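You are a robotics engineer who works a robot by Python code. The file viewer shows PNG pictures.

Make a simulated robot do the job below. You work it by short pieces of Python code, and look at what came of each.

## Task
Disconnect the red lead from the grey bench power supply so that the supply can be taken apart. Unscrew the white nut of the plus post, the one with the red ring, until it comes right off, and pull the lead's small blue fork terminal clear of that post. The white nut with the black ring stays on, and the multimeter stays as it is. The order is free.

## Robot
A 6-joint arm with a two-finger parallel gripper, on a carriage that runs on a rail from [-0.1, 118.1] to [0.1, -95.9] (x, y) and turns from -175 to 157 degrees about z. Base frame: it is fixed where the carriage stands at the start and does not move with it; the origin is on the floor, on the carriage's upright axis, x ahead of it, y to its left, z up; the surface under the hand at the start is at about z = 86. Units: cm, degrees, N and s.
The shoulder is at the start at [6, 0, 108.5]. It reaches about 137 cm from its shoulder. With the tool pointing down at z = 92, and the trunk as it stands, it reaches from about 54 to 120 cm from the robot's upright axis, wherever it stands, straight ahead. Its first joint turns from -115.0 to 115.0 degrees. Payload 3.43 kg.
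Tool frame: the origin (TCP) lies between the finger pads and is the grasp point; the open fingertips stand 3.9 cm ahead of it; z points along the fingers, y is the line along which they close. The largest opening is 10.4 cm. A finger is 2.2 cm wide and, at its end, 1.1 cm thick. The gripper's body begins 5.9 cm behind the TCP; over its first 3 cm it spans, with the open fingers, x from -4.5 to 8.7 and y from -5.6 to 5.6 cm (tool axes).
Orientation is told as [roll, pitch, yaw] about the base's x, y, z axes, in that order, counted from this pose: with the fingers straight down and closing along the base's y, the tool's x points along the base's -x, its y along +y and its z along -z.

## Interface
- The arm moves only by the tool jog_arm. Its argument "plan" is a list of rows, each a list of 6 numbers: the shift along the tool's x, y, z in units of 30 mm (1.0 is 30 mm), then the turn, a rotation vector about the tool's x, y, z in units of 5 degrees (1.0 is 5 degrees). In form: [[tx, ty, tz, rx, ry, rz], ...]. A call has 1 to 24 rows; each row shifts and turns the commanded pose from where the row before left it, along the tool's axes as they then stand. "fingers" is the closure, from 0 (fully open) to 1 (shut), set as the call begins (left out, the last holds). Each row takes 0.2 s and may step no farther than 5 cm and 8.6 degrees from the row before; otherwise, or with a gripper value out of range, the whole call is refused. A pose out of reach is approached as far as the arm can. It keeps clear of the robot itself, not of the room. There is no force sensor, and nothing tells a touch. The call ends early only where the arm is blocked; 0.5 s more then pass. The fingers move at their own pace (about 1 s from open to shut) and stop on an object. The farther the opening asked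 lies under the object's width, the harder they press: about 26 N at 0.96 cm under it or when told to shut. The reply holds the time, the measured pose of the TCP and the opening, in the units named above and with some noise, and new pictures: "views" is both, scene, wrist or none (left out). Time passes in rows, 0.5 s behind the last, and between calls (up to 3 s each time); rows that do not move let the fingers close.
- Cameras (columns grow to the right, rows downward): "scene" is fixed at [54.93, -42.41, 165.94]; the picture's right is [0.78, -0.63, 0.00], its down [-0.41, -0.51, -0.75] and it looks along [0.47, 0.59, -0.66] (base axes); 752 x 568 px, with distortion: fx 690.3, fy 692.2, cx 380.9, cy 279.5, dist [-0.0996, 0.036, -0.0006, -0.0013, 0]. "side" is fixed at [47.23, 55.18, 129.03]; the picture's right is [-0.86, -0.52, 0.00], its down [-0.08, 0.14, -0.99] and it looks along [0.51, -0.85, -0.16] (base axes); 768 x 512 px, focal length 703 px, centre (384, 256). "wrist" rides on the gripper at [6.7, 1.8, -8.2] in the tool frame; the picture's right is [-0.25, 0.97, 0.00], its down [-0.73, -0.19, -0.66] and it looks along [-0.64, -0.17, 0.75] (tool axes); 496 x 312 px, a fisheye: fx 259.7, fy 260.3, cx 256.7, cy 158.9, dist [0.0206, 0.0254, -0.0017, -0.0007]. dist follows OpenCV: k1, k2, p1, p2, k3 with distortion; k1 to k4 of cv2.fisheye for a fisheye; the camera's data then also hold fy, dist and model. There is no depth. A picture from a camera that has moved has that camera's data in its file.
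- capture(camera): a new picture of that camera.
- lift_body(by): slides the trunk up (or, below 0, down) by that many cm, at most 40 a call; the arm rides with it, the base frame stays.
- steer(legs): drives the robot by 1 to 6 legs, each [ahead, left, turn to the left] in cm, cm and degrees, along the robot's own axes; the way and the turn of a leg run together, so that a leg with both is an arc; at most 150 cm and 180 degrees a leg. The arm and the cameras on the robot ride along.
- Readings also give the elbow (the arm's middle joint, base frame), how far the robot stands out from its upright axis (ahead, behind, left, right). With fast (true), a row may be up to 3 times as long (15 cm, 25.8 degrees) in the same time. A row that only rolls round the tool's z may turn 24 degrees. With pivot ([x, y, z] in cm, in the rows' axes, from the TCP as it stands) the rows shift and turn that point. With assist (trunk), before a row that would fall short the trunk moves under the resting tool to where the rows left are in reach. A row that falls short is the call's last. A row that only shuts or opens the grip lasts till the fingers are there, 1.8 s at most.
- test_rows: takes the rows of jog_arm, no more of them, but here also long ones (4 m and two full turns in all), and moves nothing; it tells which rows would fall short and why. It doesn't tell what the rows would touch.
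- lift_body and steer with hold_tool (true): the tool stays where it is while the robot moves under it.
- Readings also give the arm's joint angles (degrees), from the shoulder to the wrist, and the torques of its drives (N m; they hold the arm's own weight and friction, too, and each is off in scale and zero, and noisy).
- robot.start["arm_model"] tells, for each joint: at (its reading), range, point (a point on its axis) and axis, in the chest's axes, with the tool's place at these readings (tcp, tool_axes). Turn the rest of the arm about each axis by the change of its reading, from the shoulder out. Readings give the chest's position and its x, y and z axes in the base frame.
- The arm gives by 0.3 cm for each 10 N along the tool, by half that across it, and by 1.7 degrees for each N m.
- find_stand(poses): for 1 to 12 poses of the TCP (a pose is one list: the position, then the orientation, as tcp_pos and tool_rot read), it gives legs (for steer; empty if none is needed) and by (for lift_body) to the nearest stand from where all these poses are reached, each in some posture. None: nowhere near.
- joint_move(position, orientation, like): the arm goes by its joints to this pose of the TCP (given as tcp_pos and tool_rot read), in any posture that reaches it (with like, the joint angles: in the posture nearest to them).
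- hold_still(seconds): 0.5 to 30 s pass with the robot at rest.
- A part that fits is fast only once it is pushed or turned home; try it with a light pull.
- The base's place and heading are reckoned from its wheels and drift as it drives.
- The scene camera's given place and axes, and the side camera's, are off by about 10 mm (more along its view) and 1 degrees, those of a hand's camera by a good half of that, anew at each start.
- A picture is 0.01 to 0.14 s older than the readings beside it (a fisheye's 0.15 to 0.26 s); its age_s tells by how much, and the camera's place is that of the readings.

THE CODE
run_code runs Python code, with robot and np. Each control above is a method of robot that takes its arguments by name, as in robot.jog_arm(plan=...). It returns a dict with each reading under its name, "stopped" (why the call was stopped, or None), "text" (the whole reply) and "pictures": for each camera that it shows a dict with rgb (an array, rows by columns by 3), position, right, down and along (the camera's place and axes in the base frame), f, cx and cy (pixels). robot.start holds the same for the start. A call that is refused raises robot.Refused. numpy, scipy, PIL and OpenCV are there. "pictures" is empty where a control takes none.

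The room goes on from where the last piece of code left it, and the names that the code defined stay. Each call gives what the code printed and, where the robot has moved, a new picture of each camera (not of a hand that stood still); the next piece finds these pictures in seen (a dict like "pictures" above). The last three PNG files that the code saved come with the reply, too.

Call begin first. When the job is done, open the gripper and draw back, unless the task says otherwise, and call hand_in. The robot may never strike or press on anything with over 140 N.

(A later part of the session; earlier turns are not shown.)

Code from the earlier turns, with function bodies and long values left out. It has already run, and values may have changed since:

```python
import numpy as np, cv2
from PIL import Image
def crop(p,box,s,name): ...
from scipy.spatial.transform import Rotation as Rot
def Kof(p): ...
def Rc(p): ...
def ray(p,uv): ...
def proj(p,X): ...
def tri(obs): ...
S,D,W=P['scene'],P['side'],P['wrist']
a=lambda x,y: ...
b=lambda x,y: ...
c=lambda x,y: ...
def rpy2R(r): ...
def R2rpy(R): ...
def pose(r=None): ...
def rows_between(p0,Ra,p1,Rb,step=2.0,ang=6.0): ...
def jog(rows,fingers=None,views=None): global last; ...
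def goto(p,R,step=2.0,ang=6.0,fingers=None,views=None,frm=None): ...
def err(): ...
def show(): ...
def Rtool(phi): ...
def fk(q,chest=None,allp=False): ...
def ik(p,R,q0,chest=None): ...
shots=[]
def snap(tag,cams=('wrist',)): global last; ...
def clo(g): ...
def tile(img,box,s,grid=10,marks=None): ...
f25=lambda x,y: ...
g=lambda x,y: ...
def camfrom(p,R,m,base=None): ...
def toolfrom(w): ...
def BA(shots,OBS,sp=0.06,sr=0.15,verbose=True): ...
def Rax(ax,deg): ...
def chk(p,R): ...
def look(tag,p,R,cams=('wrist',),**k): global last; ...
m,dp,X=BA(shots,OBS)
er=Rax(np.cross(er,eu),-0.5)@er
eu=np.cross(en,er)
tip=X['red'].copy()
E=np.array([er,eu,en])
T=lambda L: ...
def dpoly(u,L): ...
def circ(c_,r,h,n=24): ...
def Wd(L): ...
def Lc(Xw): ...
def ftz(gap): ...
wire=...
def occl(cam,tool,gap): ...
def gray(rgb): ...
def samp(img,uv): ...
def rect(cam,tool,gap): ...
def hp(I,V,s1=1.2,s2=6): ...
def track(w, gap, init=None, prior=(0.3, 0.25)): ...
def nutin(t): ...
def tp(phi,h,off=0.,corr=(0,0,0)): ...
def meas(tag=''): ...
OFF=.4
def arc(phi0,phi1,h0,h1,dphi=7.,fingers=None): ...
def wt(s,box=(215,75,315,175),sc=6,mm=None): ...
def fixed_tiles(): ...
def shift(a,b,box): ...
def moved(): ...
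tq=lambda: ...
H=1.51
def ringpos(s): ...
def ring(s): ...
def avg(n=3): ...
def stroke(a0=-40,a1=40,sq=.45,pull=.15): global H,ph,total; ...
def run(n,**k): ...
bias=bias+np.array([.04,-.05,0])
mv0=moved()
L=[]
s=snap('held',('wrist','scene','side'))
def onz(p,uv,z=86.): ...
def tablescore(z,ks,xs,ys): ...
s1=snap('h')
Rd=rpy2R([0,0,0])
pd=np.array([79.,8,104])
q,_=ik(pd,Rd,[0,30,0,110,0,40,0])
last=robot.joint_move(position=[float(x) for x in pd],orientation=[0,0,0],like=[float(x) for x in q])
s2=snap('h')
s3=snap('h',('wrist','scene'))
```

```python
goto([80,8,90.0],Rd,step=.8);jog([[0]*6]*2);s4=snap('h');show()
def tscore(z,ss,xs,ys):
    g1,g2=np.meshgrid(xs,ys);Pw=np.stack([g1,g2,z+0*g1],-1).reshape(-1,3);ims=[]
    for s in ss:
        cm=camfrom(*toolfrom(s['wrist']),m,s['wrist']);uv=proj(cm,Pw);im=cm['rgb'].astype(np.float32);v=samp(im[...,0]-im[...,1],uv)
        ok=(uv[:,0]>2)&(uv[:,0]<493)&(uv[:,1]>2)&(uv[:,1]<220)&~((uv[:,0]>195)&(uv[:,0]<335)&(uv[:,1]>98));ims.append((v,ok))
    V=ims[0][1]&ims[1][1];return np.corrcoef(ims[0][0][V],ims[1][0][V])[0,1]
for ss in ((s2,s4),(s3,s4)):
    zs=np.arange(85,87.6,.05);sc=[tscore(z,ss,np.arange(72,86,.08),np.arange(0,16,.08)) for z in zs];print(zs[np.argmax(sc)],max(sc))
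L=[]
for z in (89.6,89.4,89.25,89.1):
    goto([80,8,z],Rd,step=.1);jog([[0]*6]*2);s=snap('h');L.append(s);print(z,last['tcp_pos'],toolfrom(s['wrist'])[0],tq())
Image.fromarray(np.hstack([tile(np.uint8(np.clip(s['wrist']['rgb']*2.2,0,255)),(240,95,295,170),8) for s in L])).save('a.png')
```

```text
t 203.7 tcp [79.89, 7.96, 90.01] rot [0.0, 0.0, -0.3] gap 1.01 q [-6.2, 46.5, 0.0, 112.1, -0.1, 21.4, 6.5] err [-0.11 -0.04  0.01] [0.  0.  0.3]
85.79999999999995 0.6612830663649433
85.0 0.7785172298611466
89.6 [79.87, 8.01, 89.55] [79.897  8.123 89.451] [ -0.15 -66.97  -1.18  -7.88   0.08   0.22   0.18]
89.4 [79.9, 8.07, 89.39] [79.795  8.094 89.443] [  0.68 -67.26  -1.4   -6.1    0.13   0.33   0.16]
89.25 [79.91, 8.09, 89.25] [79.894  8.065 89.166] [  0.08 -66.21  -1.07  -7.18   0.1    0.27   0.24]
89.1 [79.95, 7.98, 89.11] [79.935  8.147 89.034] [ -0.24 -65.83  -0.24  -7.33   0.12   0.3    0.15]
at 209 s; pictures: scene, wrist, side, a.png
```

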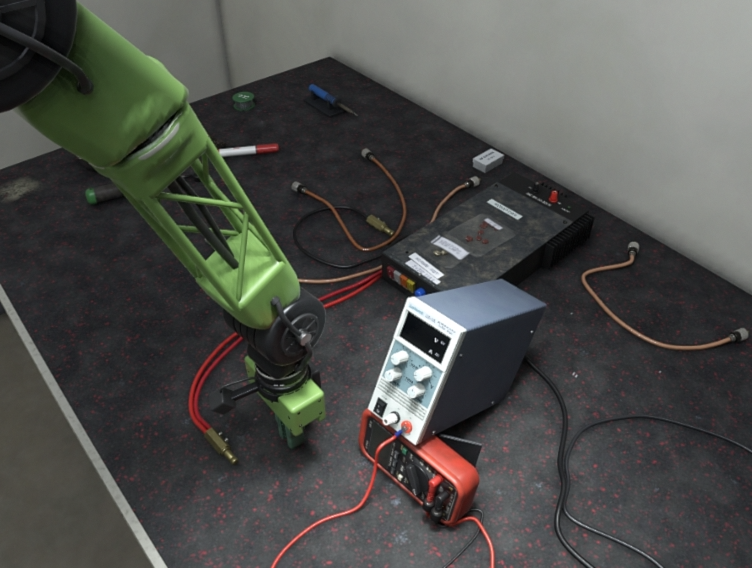

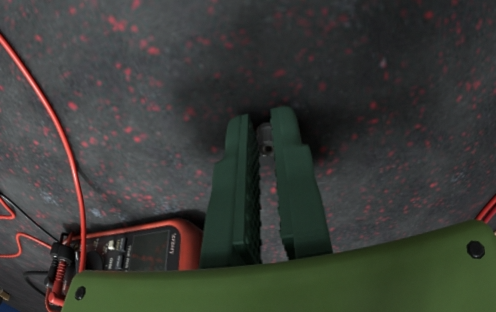

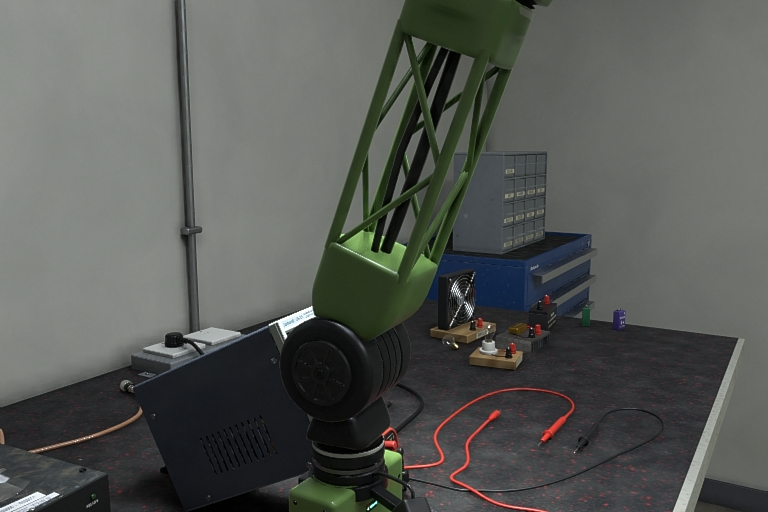

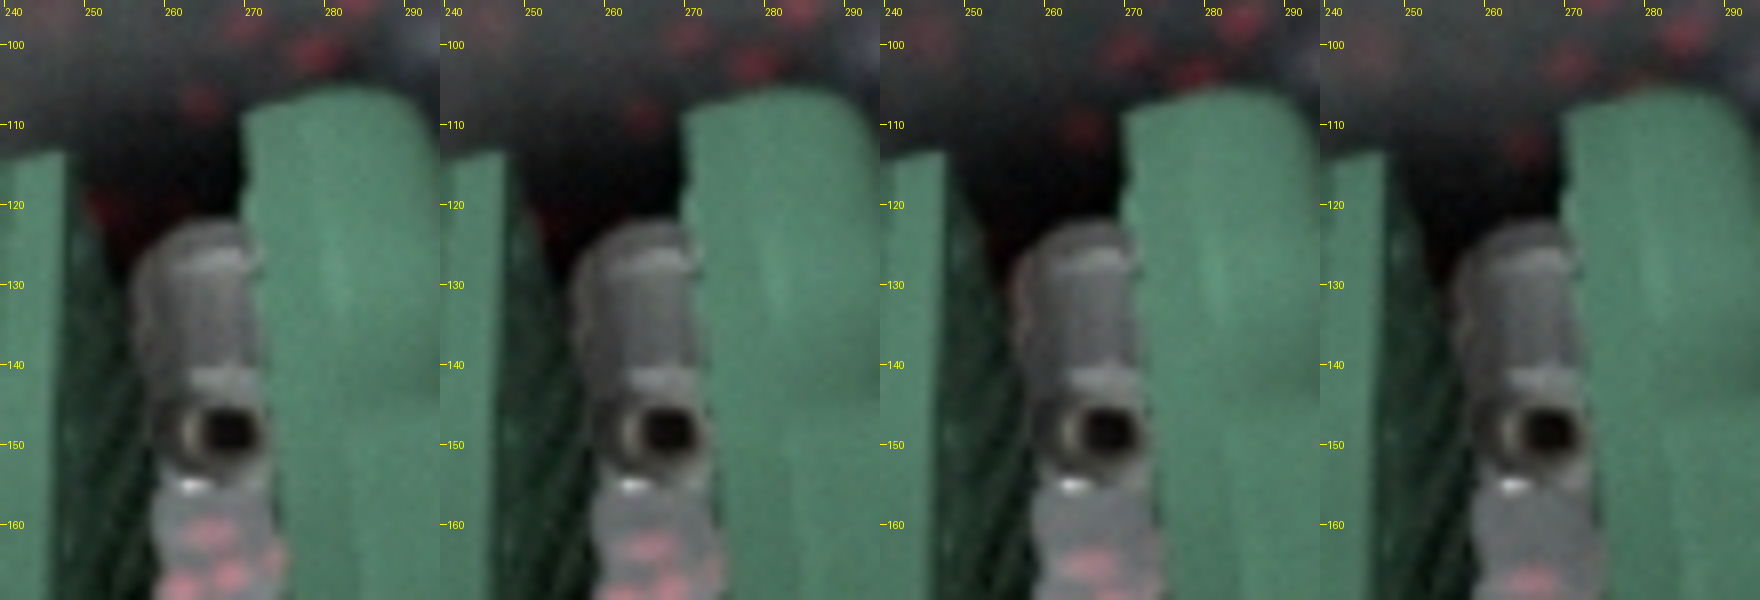

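```python
prev=L[-1];L=[prev];z=89.1
for i in range(6):
    z-=.12;goto([80,8,z],Rd,step=.1);jog([[0]*6]*2);s=snap('h');L.append(s)
    d=shift(prev['wrist']['rgb'],s['wrist']['rgb'],(215,40,325,95));dn=shift(prev['wrist']['rgb'],s['wrist']['rgb'],(259,138,274,156));prev=s
    print(round(z,2),last['tcp_pos'],d,dn,tq())
    if d[1]<.45 or abs(dn[1])>.6: break
Image.fromarray(np.hstack([tile(np.uint8(np.clip(s['wrist']['rgb']*2.2,0,255)),(240,95,295,170),8) for s in L[-4:]])).save('a.png')
```

```text
88.98 [79.95, 7.98, 89.09] [-0.005  0.281] [ 0.01  -0.028] [  0.18 -65.    -1.58  -5.69   0.27   0.35   0.15]
at 210 s; pictures: scene, wrist, side, a.png
```

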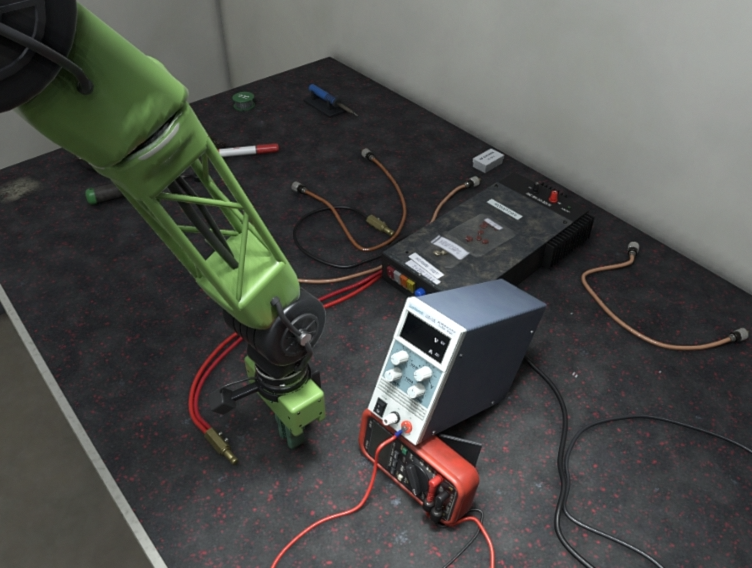

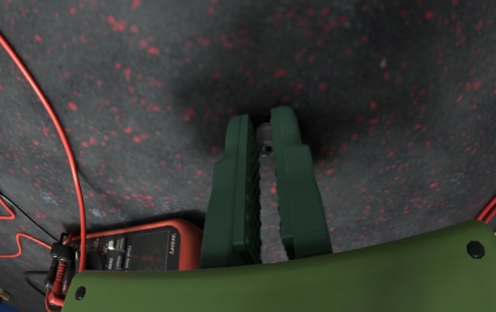

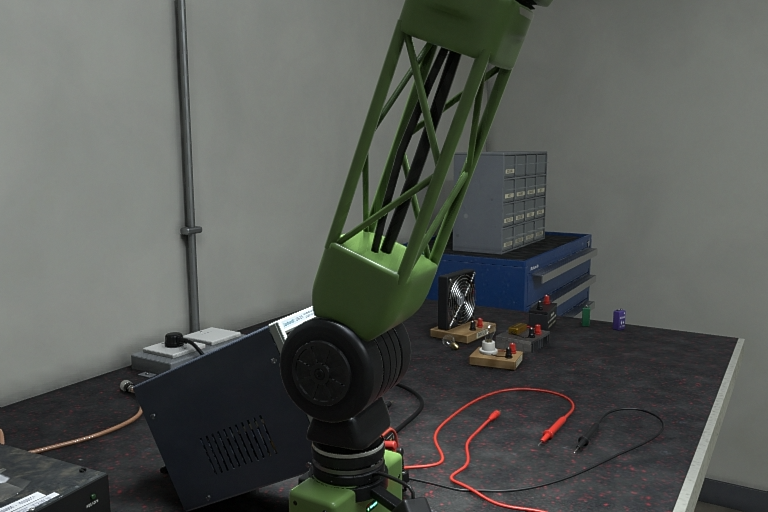

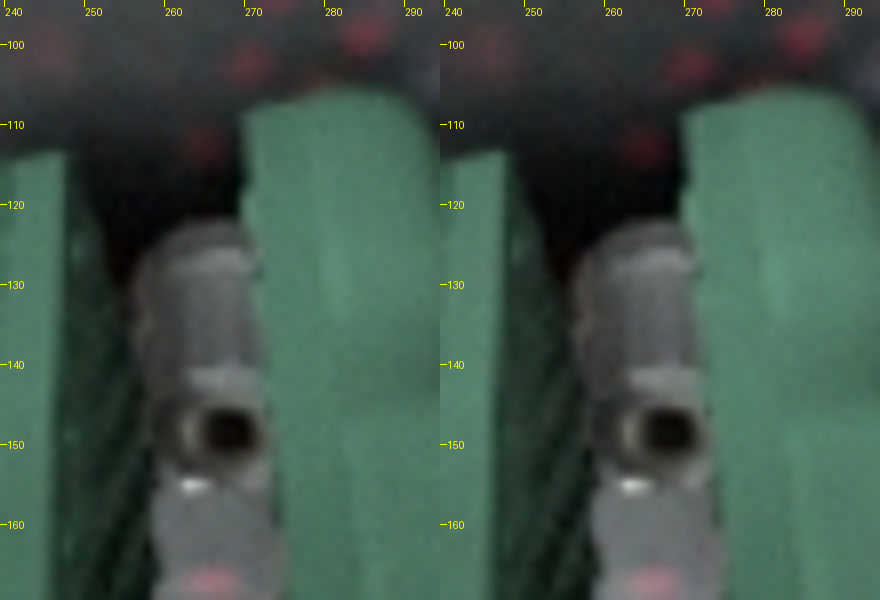

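```python
goto([80,8,89.06],Rd,step=.1)
jog([[0]*6]*3,fingers=clo(1.6));s1=snap('h');show()
goto([80,8,91.5],Rd,step=.5);s2=snap('h')
goto([79,8,104],Rd,step=2);s3=snap('h',('wrist','scene'))
Image.fromarray(np.hstack([tile(s1['wrist']['rgb'],(235,85,300,170),7),tile(s2['wrist']['rgb'],(235,85,300,170),7),tile(s3['scene']['rgb'],(260,400,325,485),7)])).save('a.png')
```

```text
t 211.4 tcp [79.95, 7.98, 89.1] rot [0.0, 0.0, -0.3] gap 1.62 q [-6.2, 47.3, 0.0, 112.1, -0.1, 20.6, 6.5] err [-0.05 -0.02  0.04] [0.  0.  0.3]
at 215 s; pictures: scene, wrist, side, a.png
```

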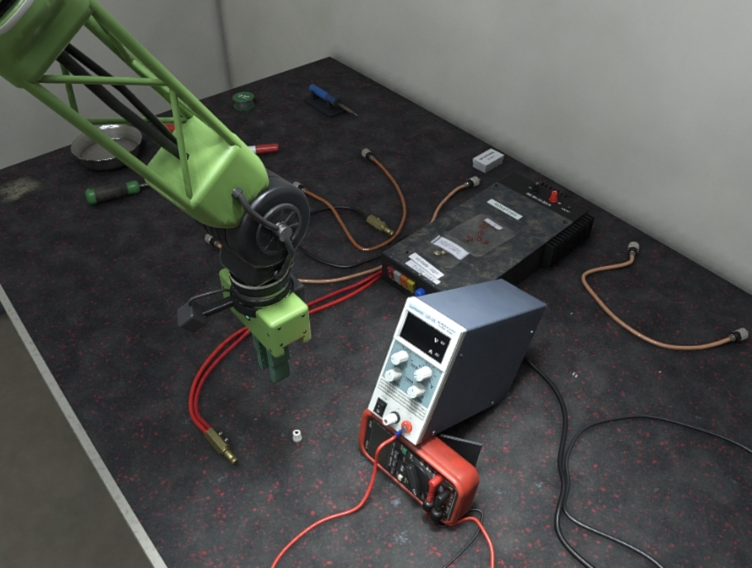

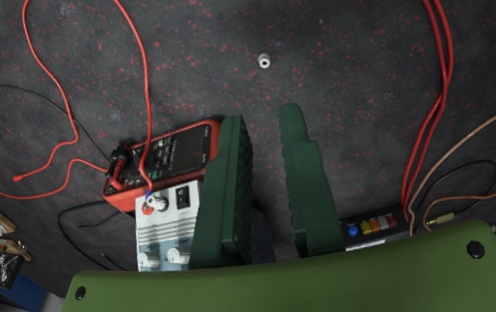

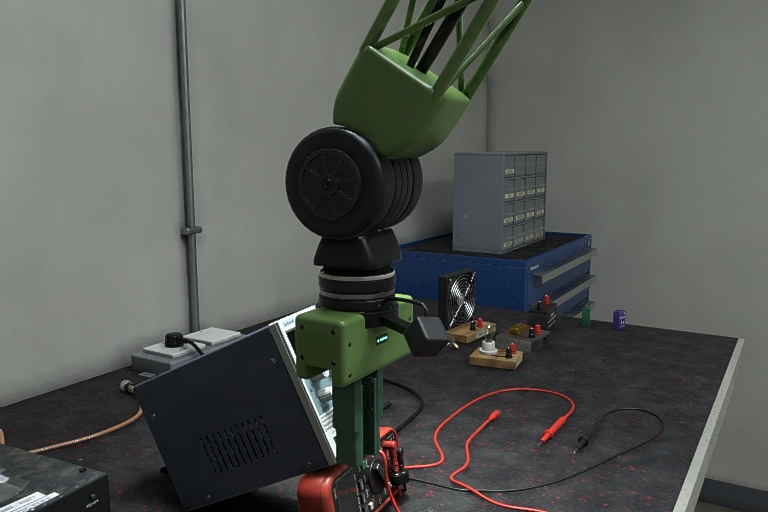

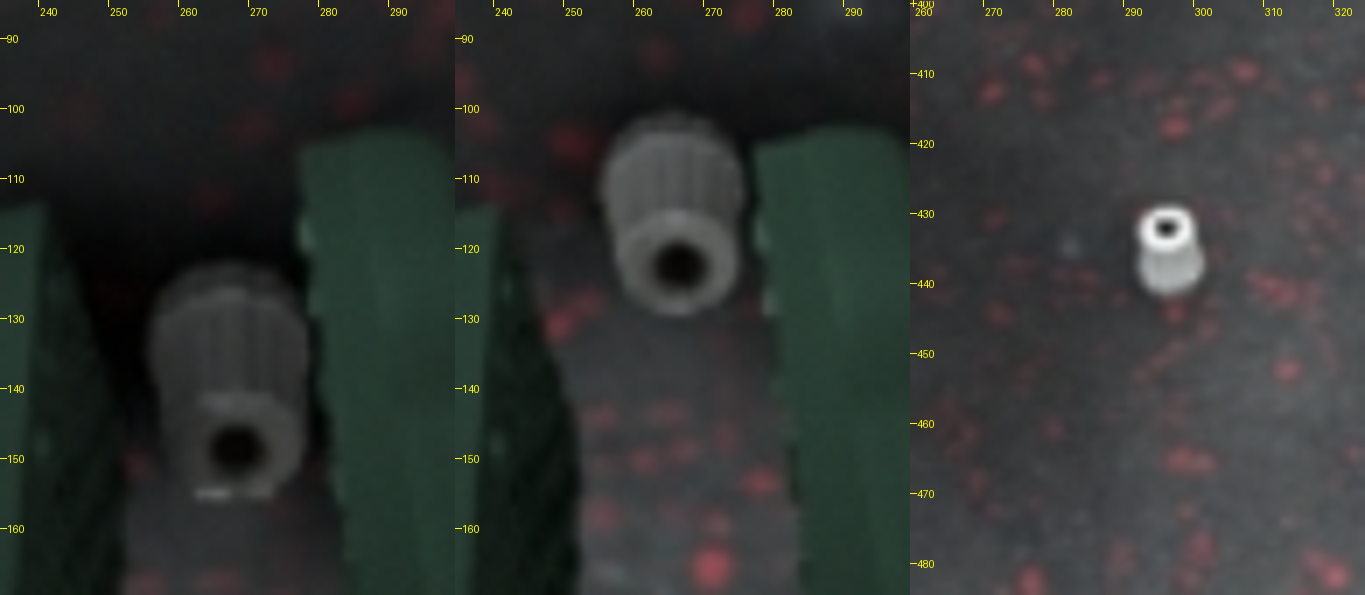

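```python
goto([76,4,112],Rd,step=2.5)
pm=np.array([75,-3,113.]);R1=Rtool(-90)
q,_=ik(pm,R1,[0,20,0,130,0,-50,0]);print(q)
last=robot.joint_move(position=[float(x) for x in pm],orientation=[float(x) for x in R2rpy(R1)],like=[float(x) for x in q]);cmd=[pm.copy(),R1.copy()]
jog([[0]*6]*2,fingers=clo(1.3));show()
F=[]
for phi,h,u in ((-113,6.,2.5),(-45,6,2.0),(10,6,2.0),(67,6,2.5)):
    dd=np.array([np.cos(np.radians(-113)),np.sin(np.radians(-113)),0])
    F.append(look('f%d'%phi,Wd(dd*u+[0.2,0,h]),Rtool(phi)))
for s in F:
    s['t'],s['q']=track(s['wrist'],1.3,prior=(.3,.1));print(s['q'],'tool in panel model',Lc(s['t'][0]),'cmd',Lc(s['cmd'][0]),'reading',Lc(s['pose'][0]),E@np.degrees(Rot.from_matrix(s['t'][1]@s['cmd'][1].T).as_rotvec()))
mk2=np.vstack([circ(tip,.73,-1.87),Wd(wire)])
ims=[wt(s,(185,20,335,160),6,mk2) for s in F]
Image.fromarray(np.vstack([np.hstack(ims[:2]),np.hstack(ims[2:])])).save('a.png')
```

```text
[  5.837  28.714   0.    140.91  -13.456 -54.272   2.874]
t 220.6 tcp [74.93, -3.09, 113.01] rot [-0.1, -64.5, 6.5] gap 1.33 q [5.9, 28.8, 0.0, 141.0, -13.5, -54.6, 2.6] err [-0.07 -0.09  0.01] [-0.126 -0.096 -0.321]
t 223.9 tcp [80.12, -5.82, 98.81] rot [39.5, -55.9, -38.7] gap 1.33 q [8.3, 44.8, 0.0, 136.7, -14.3, -65.9, 22.9] err [0.098 0.039 0.019] [0.08  0.006 0.121]
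t 226.8 tcp [80.33, -6.0, 99.17] rot [-55.6, -39.9, 72.6] gap 1.33 q [8.5, 44.4, 0.0, 136.3, -14.7, -65.0, -44.8] err [ 0.089  0.033 -0.035] [-0.102  0.024  0.141]
t 229.3 tcp [80.18, -6.08, 99.26] rot [-64.2, 8.8, 100.4] gap 1.33 q [8.4, 44.4, 0.0, 136.4, -14.3, -65.2, -100.0] err [-0.061 -0.047  0.055] [0.108 0.091 0.065]
t 232.0 tcp [79.95, -5.9, 98.78] rot [-39.4, 55.9, 141.4] gap 1.33 q [8.2, 44.8, 0.0, 136.7, -14.1, -65.8, -157.2] err [-0.072 -0.041 -0.011] [-0.097 -0.042  0.078]
0.8470733449140377 tool in panel model [-1.283 -2.084  6.622] cmd [-0.777 -2.301  6.   ] reading [-0.7   -2.193  5.98 ] [-2.442 -1.353 -0.733]
0.9012402202505216 tool in panel model [-0.992 -1.683  6.001] cmd [-0.581 -1.841  6.   ] reading [-0.682 -1.837  5.98 ] [-0.626 -0.704 -0.135]
0.9221880402237729 tool in panel model [-0.957 -1.79   5.981] cmd [-0.581 -1.841  6.   ] reading [-0.553 -1.827  6.008] [-0.046 -1.308 -0.107]
0.8467122494611896 tool in panel model [-1.144 -2.324  5.895] cmd [-0.777 -2.301  6.   ] reading [-0.79  -2.356  6.082] [ 0.474 -0.586 -0.301]
at 232 s; pictures: scene, wrist, side, a.png
```

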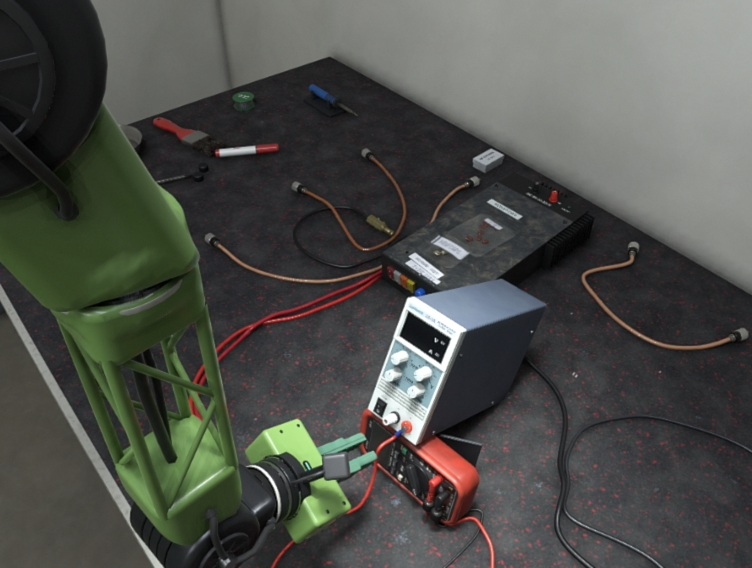

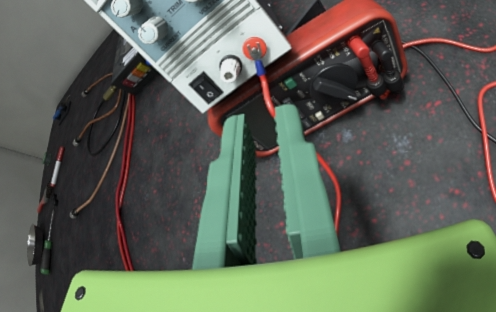

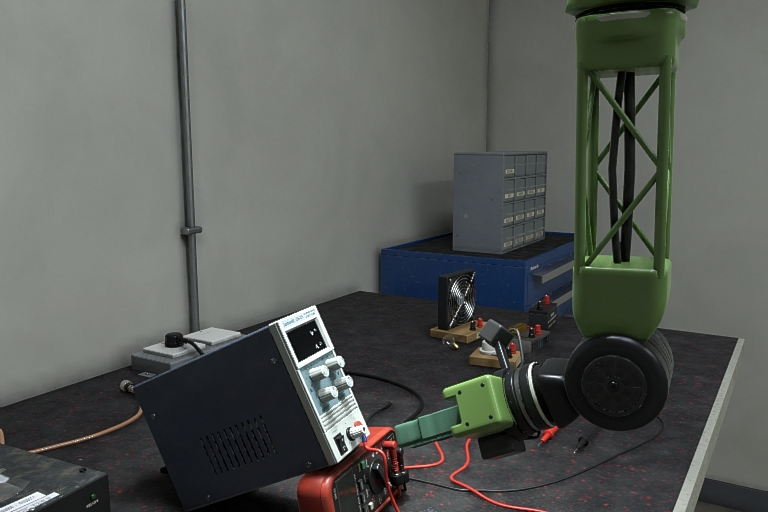

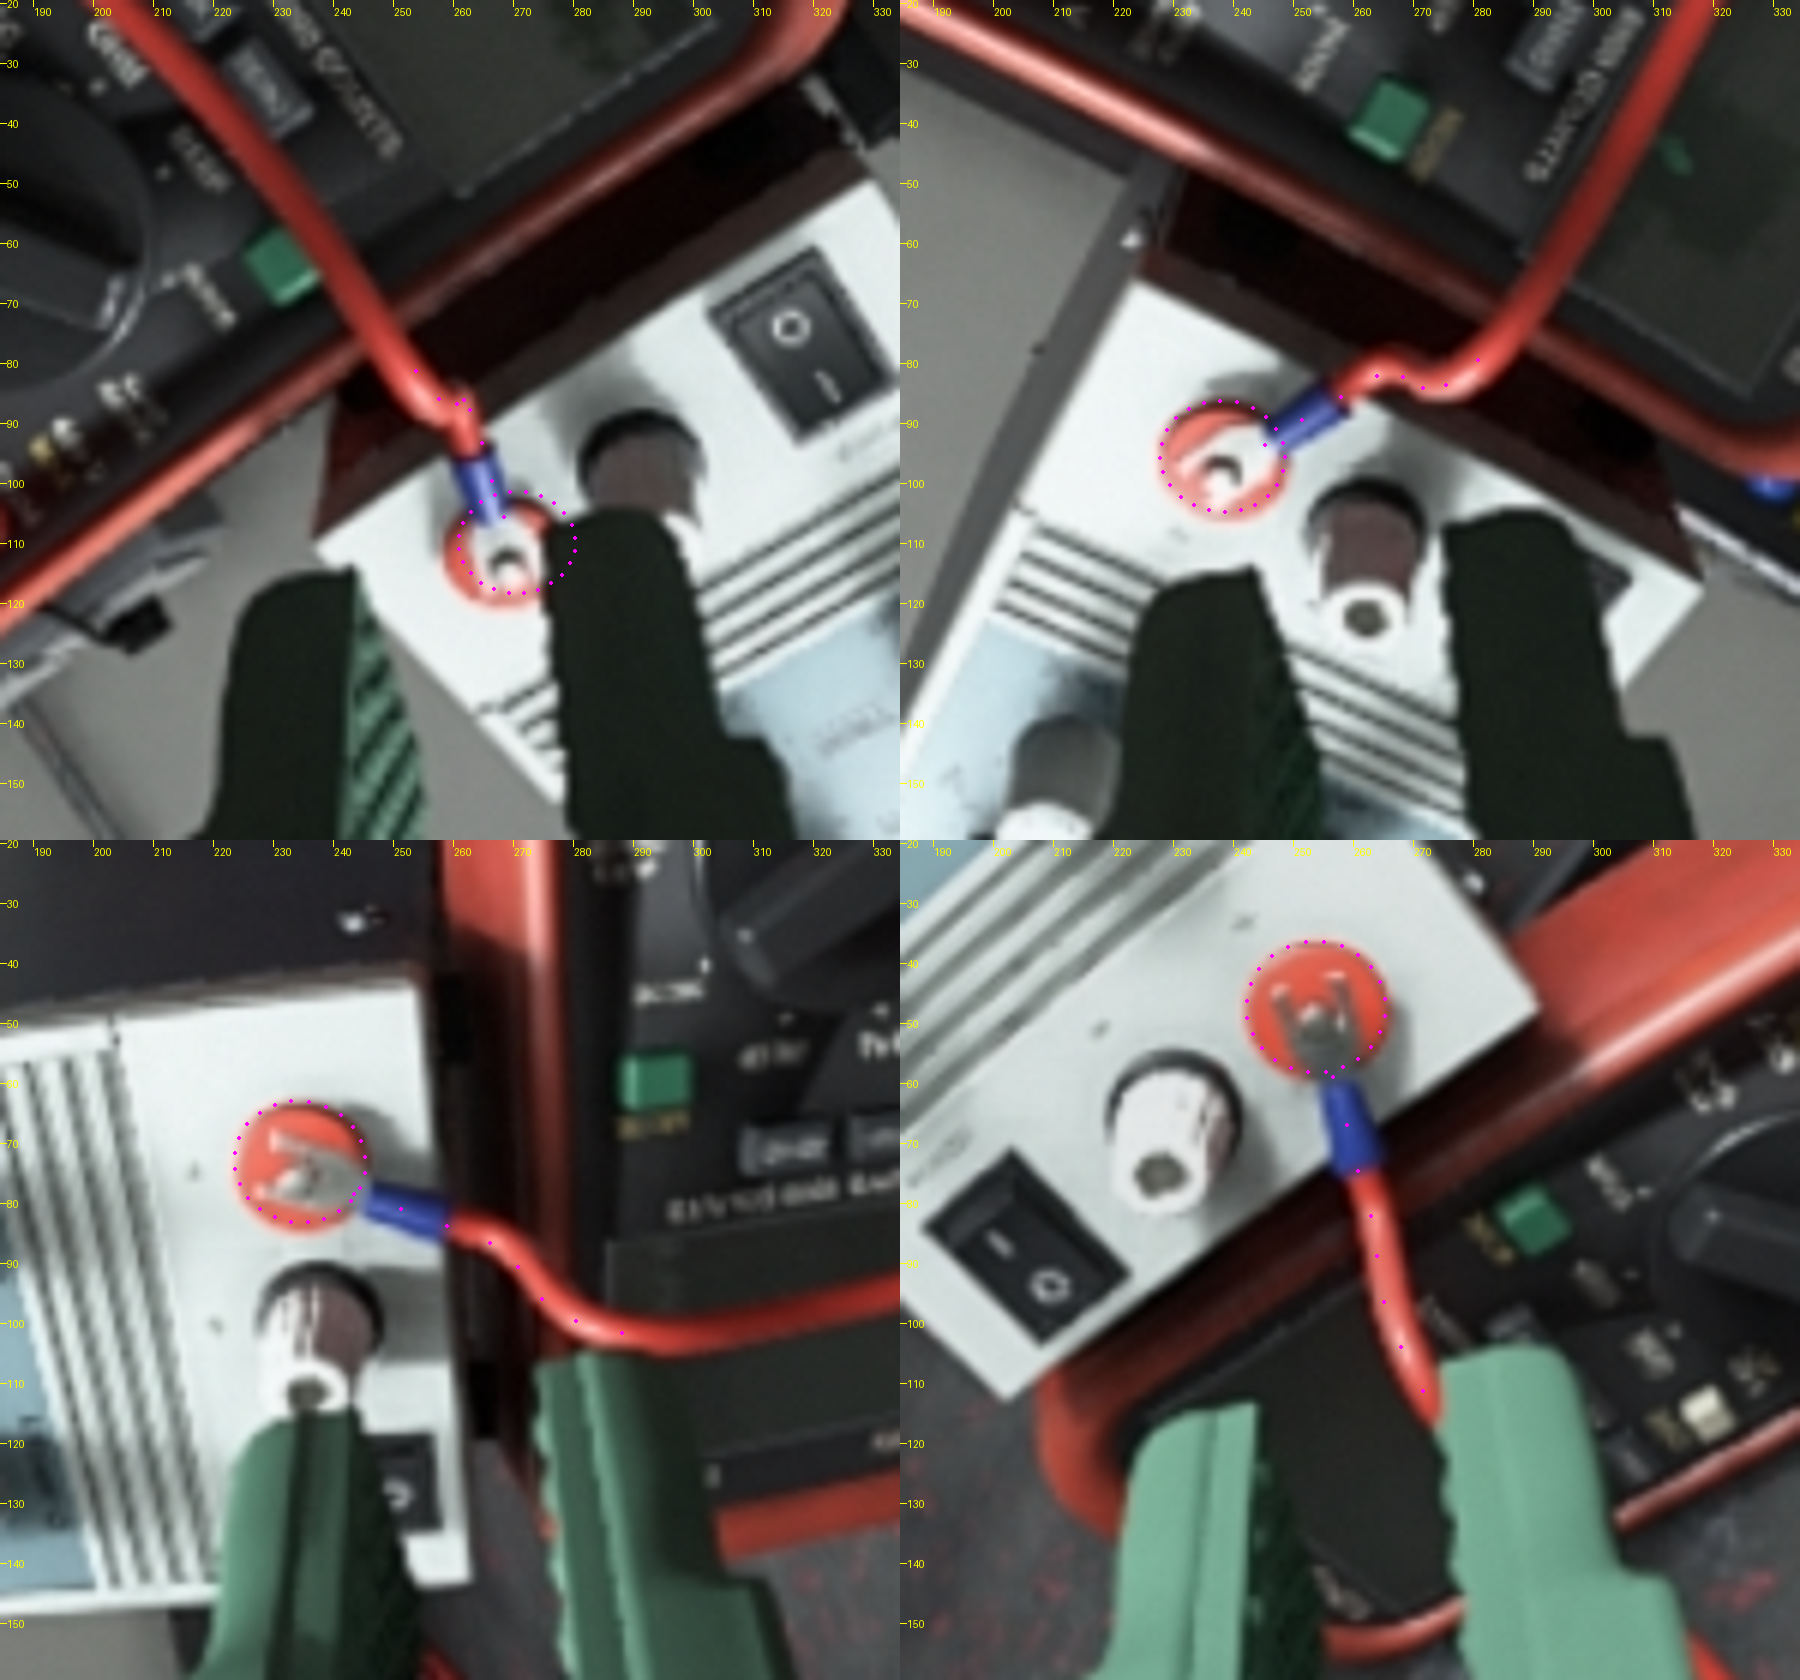

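```python
rawF=[dict(se=(473,457),ss=(489,522),gr=(280,263),BR=(316,548),O=(790,327)),
dict(se=(1340,404),ss=(1272,437),gr=(1388,118),BR=(1136,280),blk=(1366,618)),
dict(se=(447,1224),ss=(366,1200),gr=(657,1082),BR=(414,987),blk=(306,1392),O=(397,1494)),
dict(se=(1358,1172),ss=(1338,1083),gr=(1533,1221),BR=(1540,1008),blk=(1158,1175),O=(1048,1285))]
OF=[{k:(185+(x%900)/6-.5,20+(y%840)/6-.5) for k,(x,y) in r.items()} for r in rawF]
Y={}
for k in ('se','ss','gr','BR','blk','O'):
    Y[k],e=tri([(camfrom(*s['pose'],m,s['wrist']),o[k]) for s,o in zip(F,OF) if k in o]);print(k,Lc(Y[k]),e,Y[k], Lc(X[k]) if k in X else '')
# multimeter's rim (highlight line) from two views
c1=camfrom(*F[1]['pose'],m,F[1]['wrist']);c3=camfrom(*F[3]['pose'],m,F[3]['wrist'])
o,d1=ray(c3,(185+(1600-900)/6,20+(1068-840)/6));_,d2=ray(c3,(185+(1795-900)/6,20+(952-840)/6));n=np.cross(d1,d2)
for uv in ((185+50/6,20+30/6),(185+250/6,20+135/6)):
    o1,d=ray(c1,uv);print('rim',Lc(o1+d*((o-o1)@n)/(d@n)))
```

```text
se [-0.362 -1.649 -1.099] [0.041 0.083 0.074 0.024] [86.711 -5.546 96.311] 
ss [ 0.022 -0.802 -1.256] [0.066 0.1   0.057 0.029] [87.256 -5.875 97.005] 
gr [ 0.45  -4.207 -3.161] [0.06  0.054 0.063 0.017] [87.547 -6.262 93.11 ] 
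BR [ 2.136 -1.524 -1.869] [0.035 0.083 0.07  0.036] [87.724 -7.948 96.082] [ 1.85  -1.456 -1.932]
blk [-1.679 -0.027  0.006] [0.041 0.071 0.042] [86.276 -4.275 98.255] [-1.93   0.034  0.007]
O [-4.02  -0.693 -1.426] [0.048 0.005 0.053] [87.023 -1.836 97.044] [-4.322 -0.595 -1.546]
rim [ 5.122 -2.968 -2.668]
rim [ 2.63  -2.888 -2.685]
at 232 s; pictures: none, as the robot has not moved
```

```python
post=np.array([.28,-.06,0]);ang=-113.
dd=np.array([np.cos(np.radians(ang)),np.sin(np.radians(ang)),0]);vv=np.array([-dd[1],dd[0],0])  # vv: away from the black nut
print(vv,[( (Lc(Y[k])-post)@dd,(Lc(Y[k])-post)@vv) for k in ('ss','se','blk')])
Rf=Rtool(68)
def fp(u,v,h): return Wd(post+dd*u+vv*v+np.array([0,0,h])),Rf
goto(*fp(2.5,.05,3.4),step=.6,fingers=clo(1.0));jog([[0]*6]*3);show();s=snap('f')
s['t']=(cmd[0],cmd[1])
mk3=np.vstack([[Y['se'],Y['ss'],Y['blk'],Y['BR']],circ(Y['blk'],.5,0,12),circ(Y['blk'],.74,-1.85,12)])
t,q=track(s['wrist'],1.0,init=(cmd[0]-.28*er+.06*eu,cmd[1]),prior=(.3,.05));s2=dict(s);s2['t']=t
L_=Lc(t[0]);print(q,'u,v,h',L_@dd,L_@vv,L_[2])
Image.fromarray(np.hstack([wt(s,(210,45,310,165),8,mk3),wt(s2,(210,45,310,165),8,mk2)])).save('a.png')
```

```text
[ 0.921 -0.391  0.   ] [(np.float64(0.7843923982498648), np.float64(0.052274524793210875)), (np.float64(1.7131316105549348), np.float64(0.030241608501096192)), (np.float64(0.7353596456661659), np.float64(-1.8162718814330032))]
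t 234.0 tcp [82.38, -5.61, 97.55] rot [-38.5, 56.5, 142.6] gap 1.05 q [7.8, 46.2, 0.0, 133.8, -14.1, -64.4, -157.6] err [ 0.048  0.122 -0.045] [0.001 0.005 0.181]
0.8306761881618753 u,v,h 2.5207306869800035 -0.07442445984613236 3.335119203720655
at 234 s; pictures: scene, wrist, side, a.png
```

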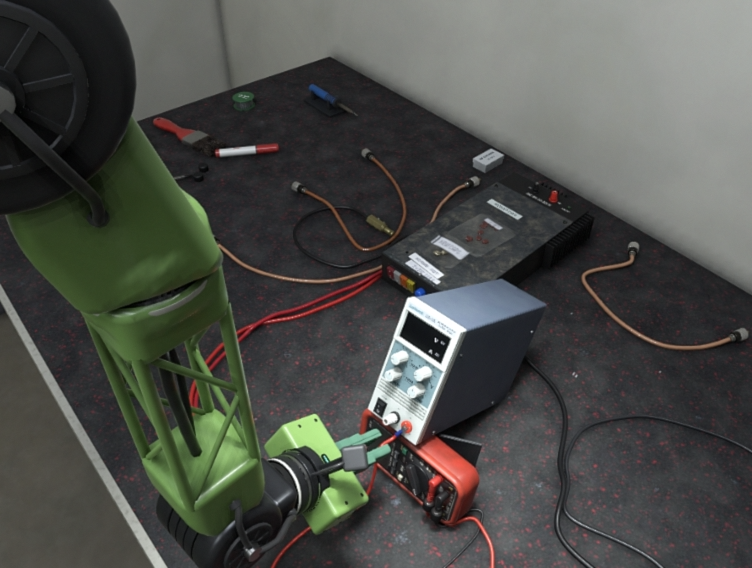

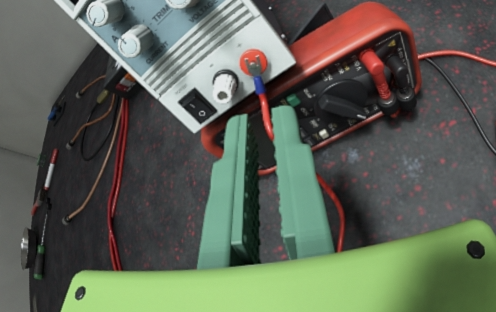

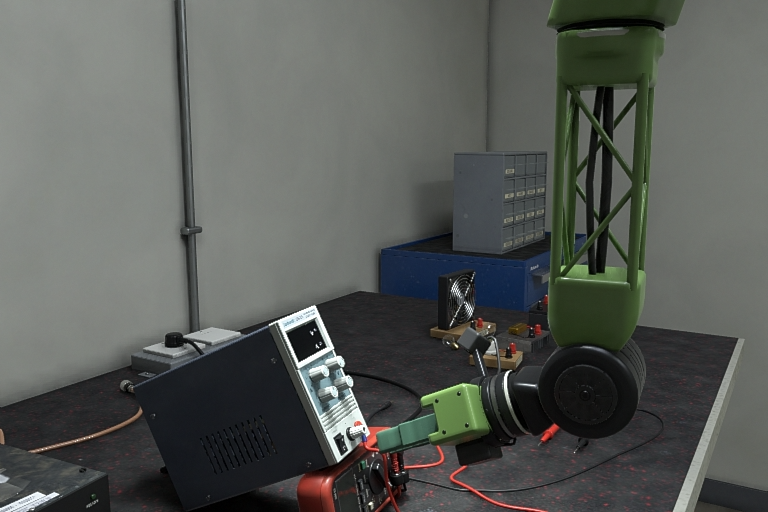

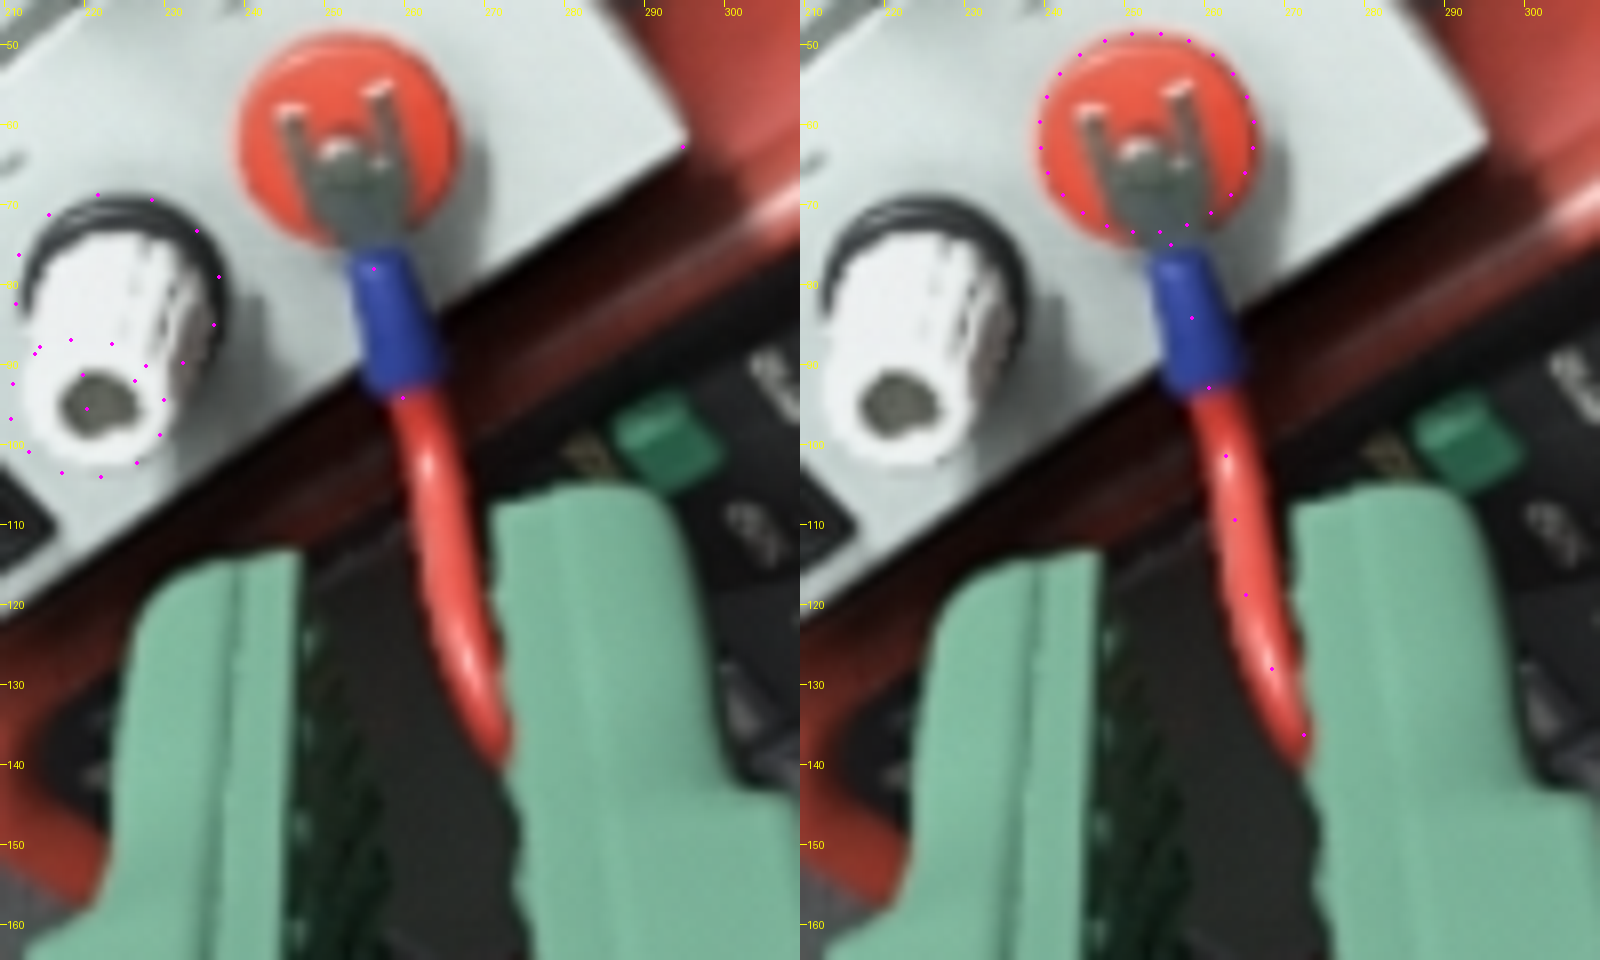

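```python
mv0=moved();L=[]
for h in (1.9,.85):
    goto(*fp(2.45,.22,h),step=.3);jog([[0]*6]*2);s=snap('f');L.append(s)
    s['t'],q=track(s['wrist'],1.0,init=(cmd[0]-.38*er+.06*eu,cmd[1]),prior=(.3,.05));L_=Lc(s['t'][0]);print(q,'u,v,h',L_@dd,L_@vv,L_[2],(moved()-mv0).round(1))
Image.fromarray(np.hstack([wt(s,(210,55,310,165),7,mk2) for s in L])).save('a.png')
Image.fromarray(np.hstack(fixed_tiles())).save('b.png')
```

```text
0.8248125335265863 u,v,h 2.406799659648342 0.11963931017251025 1.933566906759371 [ 0.  0. -0.  0. -0.  0. -0. -0.]
0.8061014523707462 u,v,h 2.456751159822641 0.1599841665909536 0.9401540035149956 [-0.  0. -0.  0. -0.  0. -0.  0.]
at 238 s; pictures: scene, wrist, side, a.png, b.png
```

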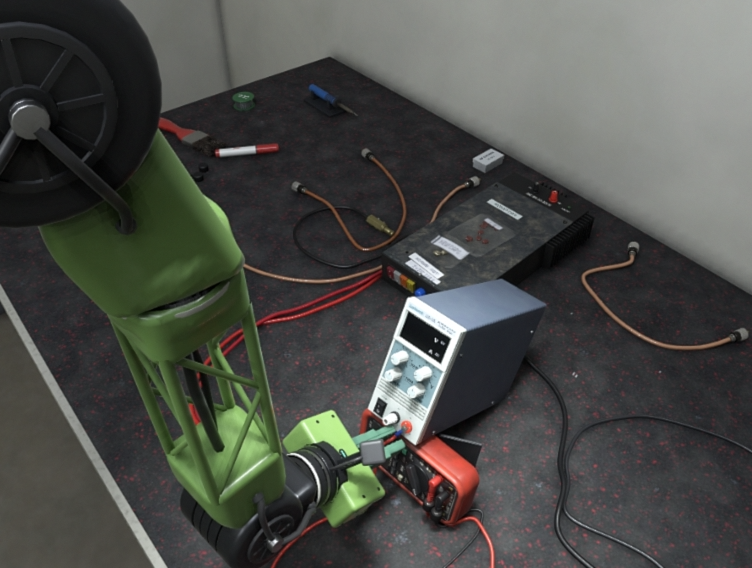

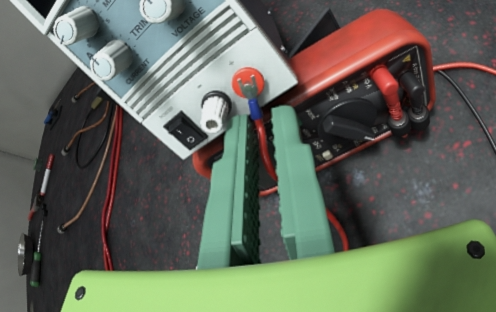

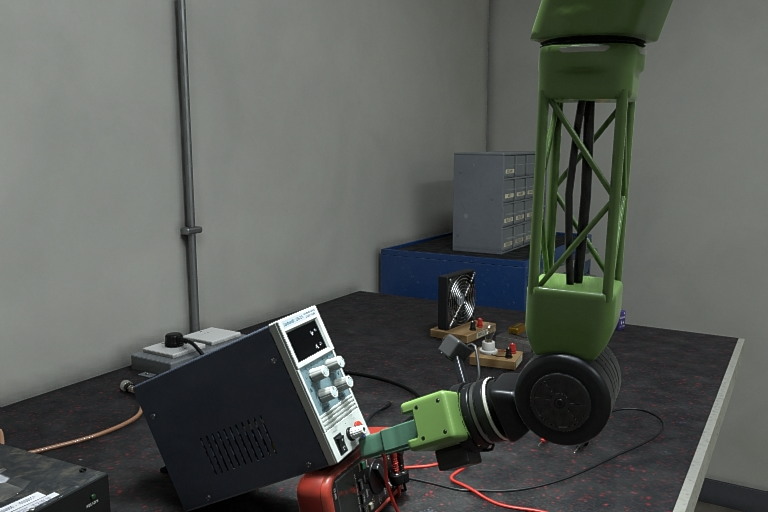

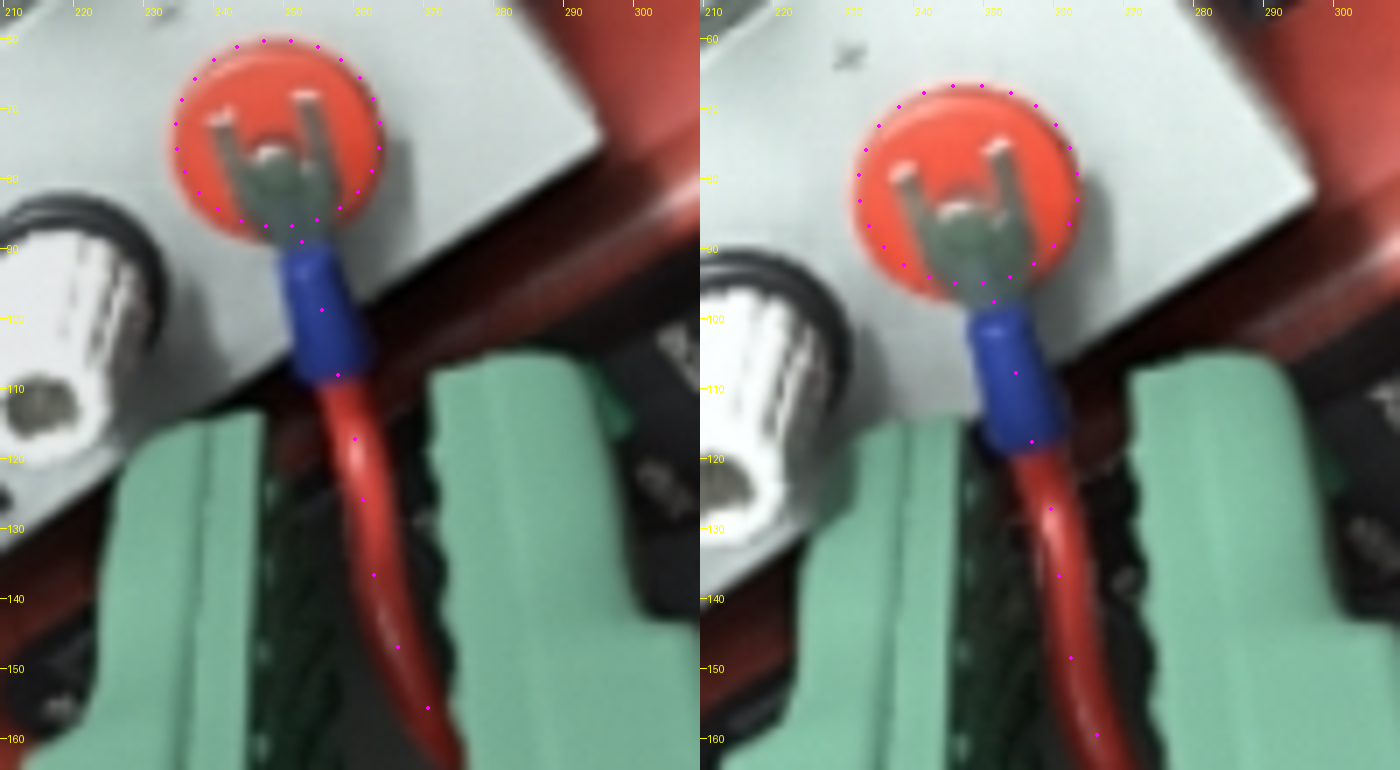

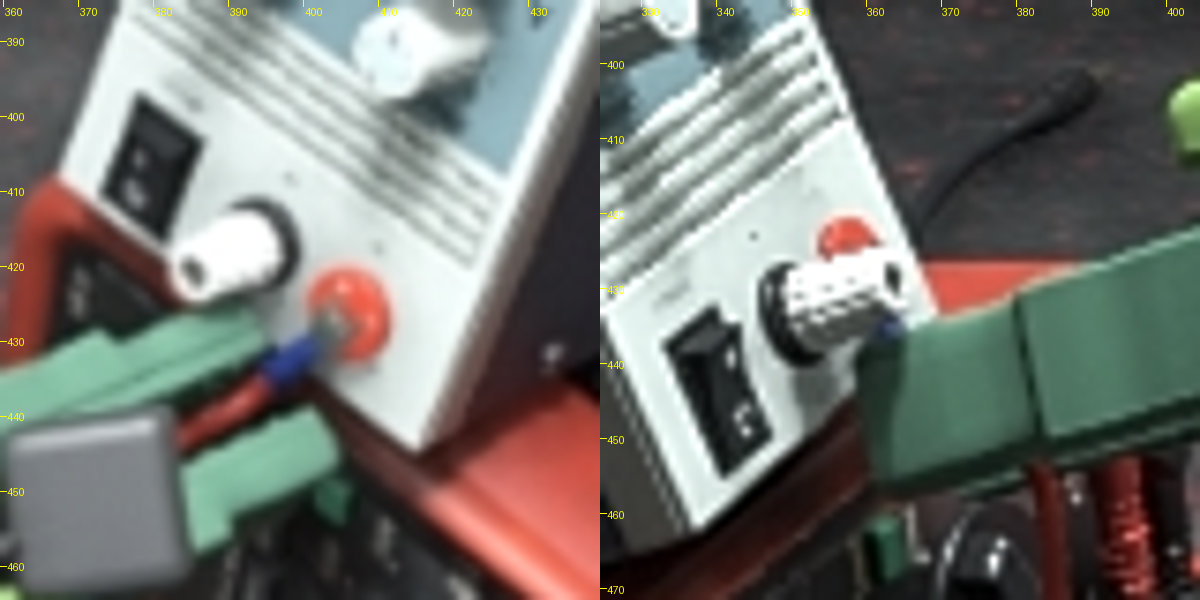

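```python
goto(*fp(2.42,.14,.66),step=.1,fingers=clo(.72));jog([[0]*6]*2);s1=snap('f');show()
goto(*fp(2.36,.06,.64),step=.1);jog([[0]*6]*2);s2=snap('f');print((moved()-mv0).round(1))
Image.fromarray(np.hstack([wt(s,(210,55,310,165),7) for s in (s1,s2)])).save('a.png')
```

```text
t 239.1 tcp [84.78, -5.57, 96.47] rot [-38.5, 56.5, 142.6] gap 0.81 q [7.4, 47.6, 0.0, 130.7, -13.9, -62.7, -157.1] err [-0.037  0.005  0.024] [0.001 0.005 0.181]
[-0.  0. -0.  0. -0.  0.  0.  0.]
at 240 s; pictures: scene, wrist, side, a.png
```

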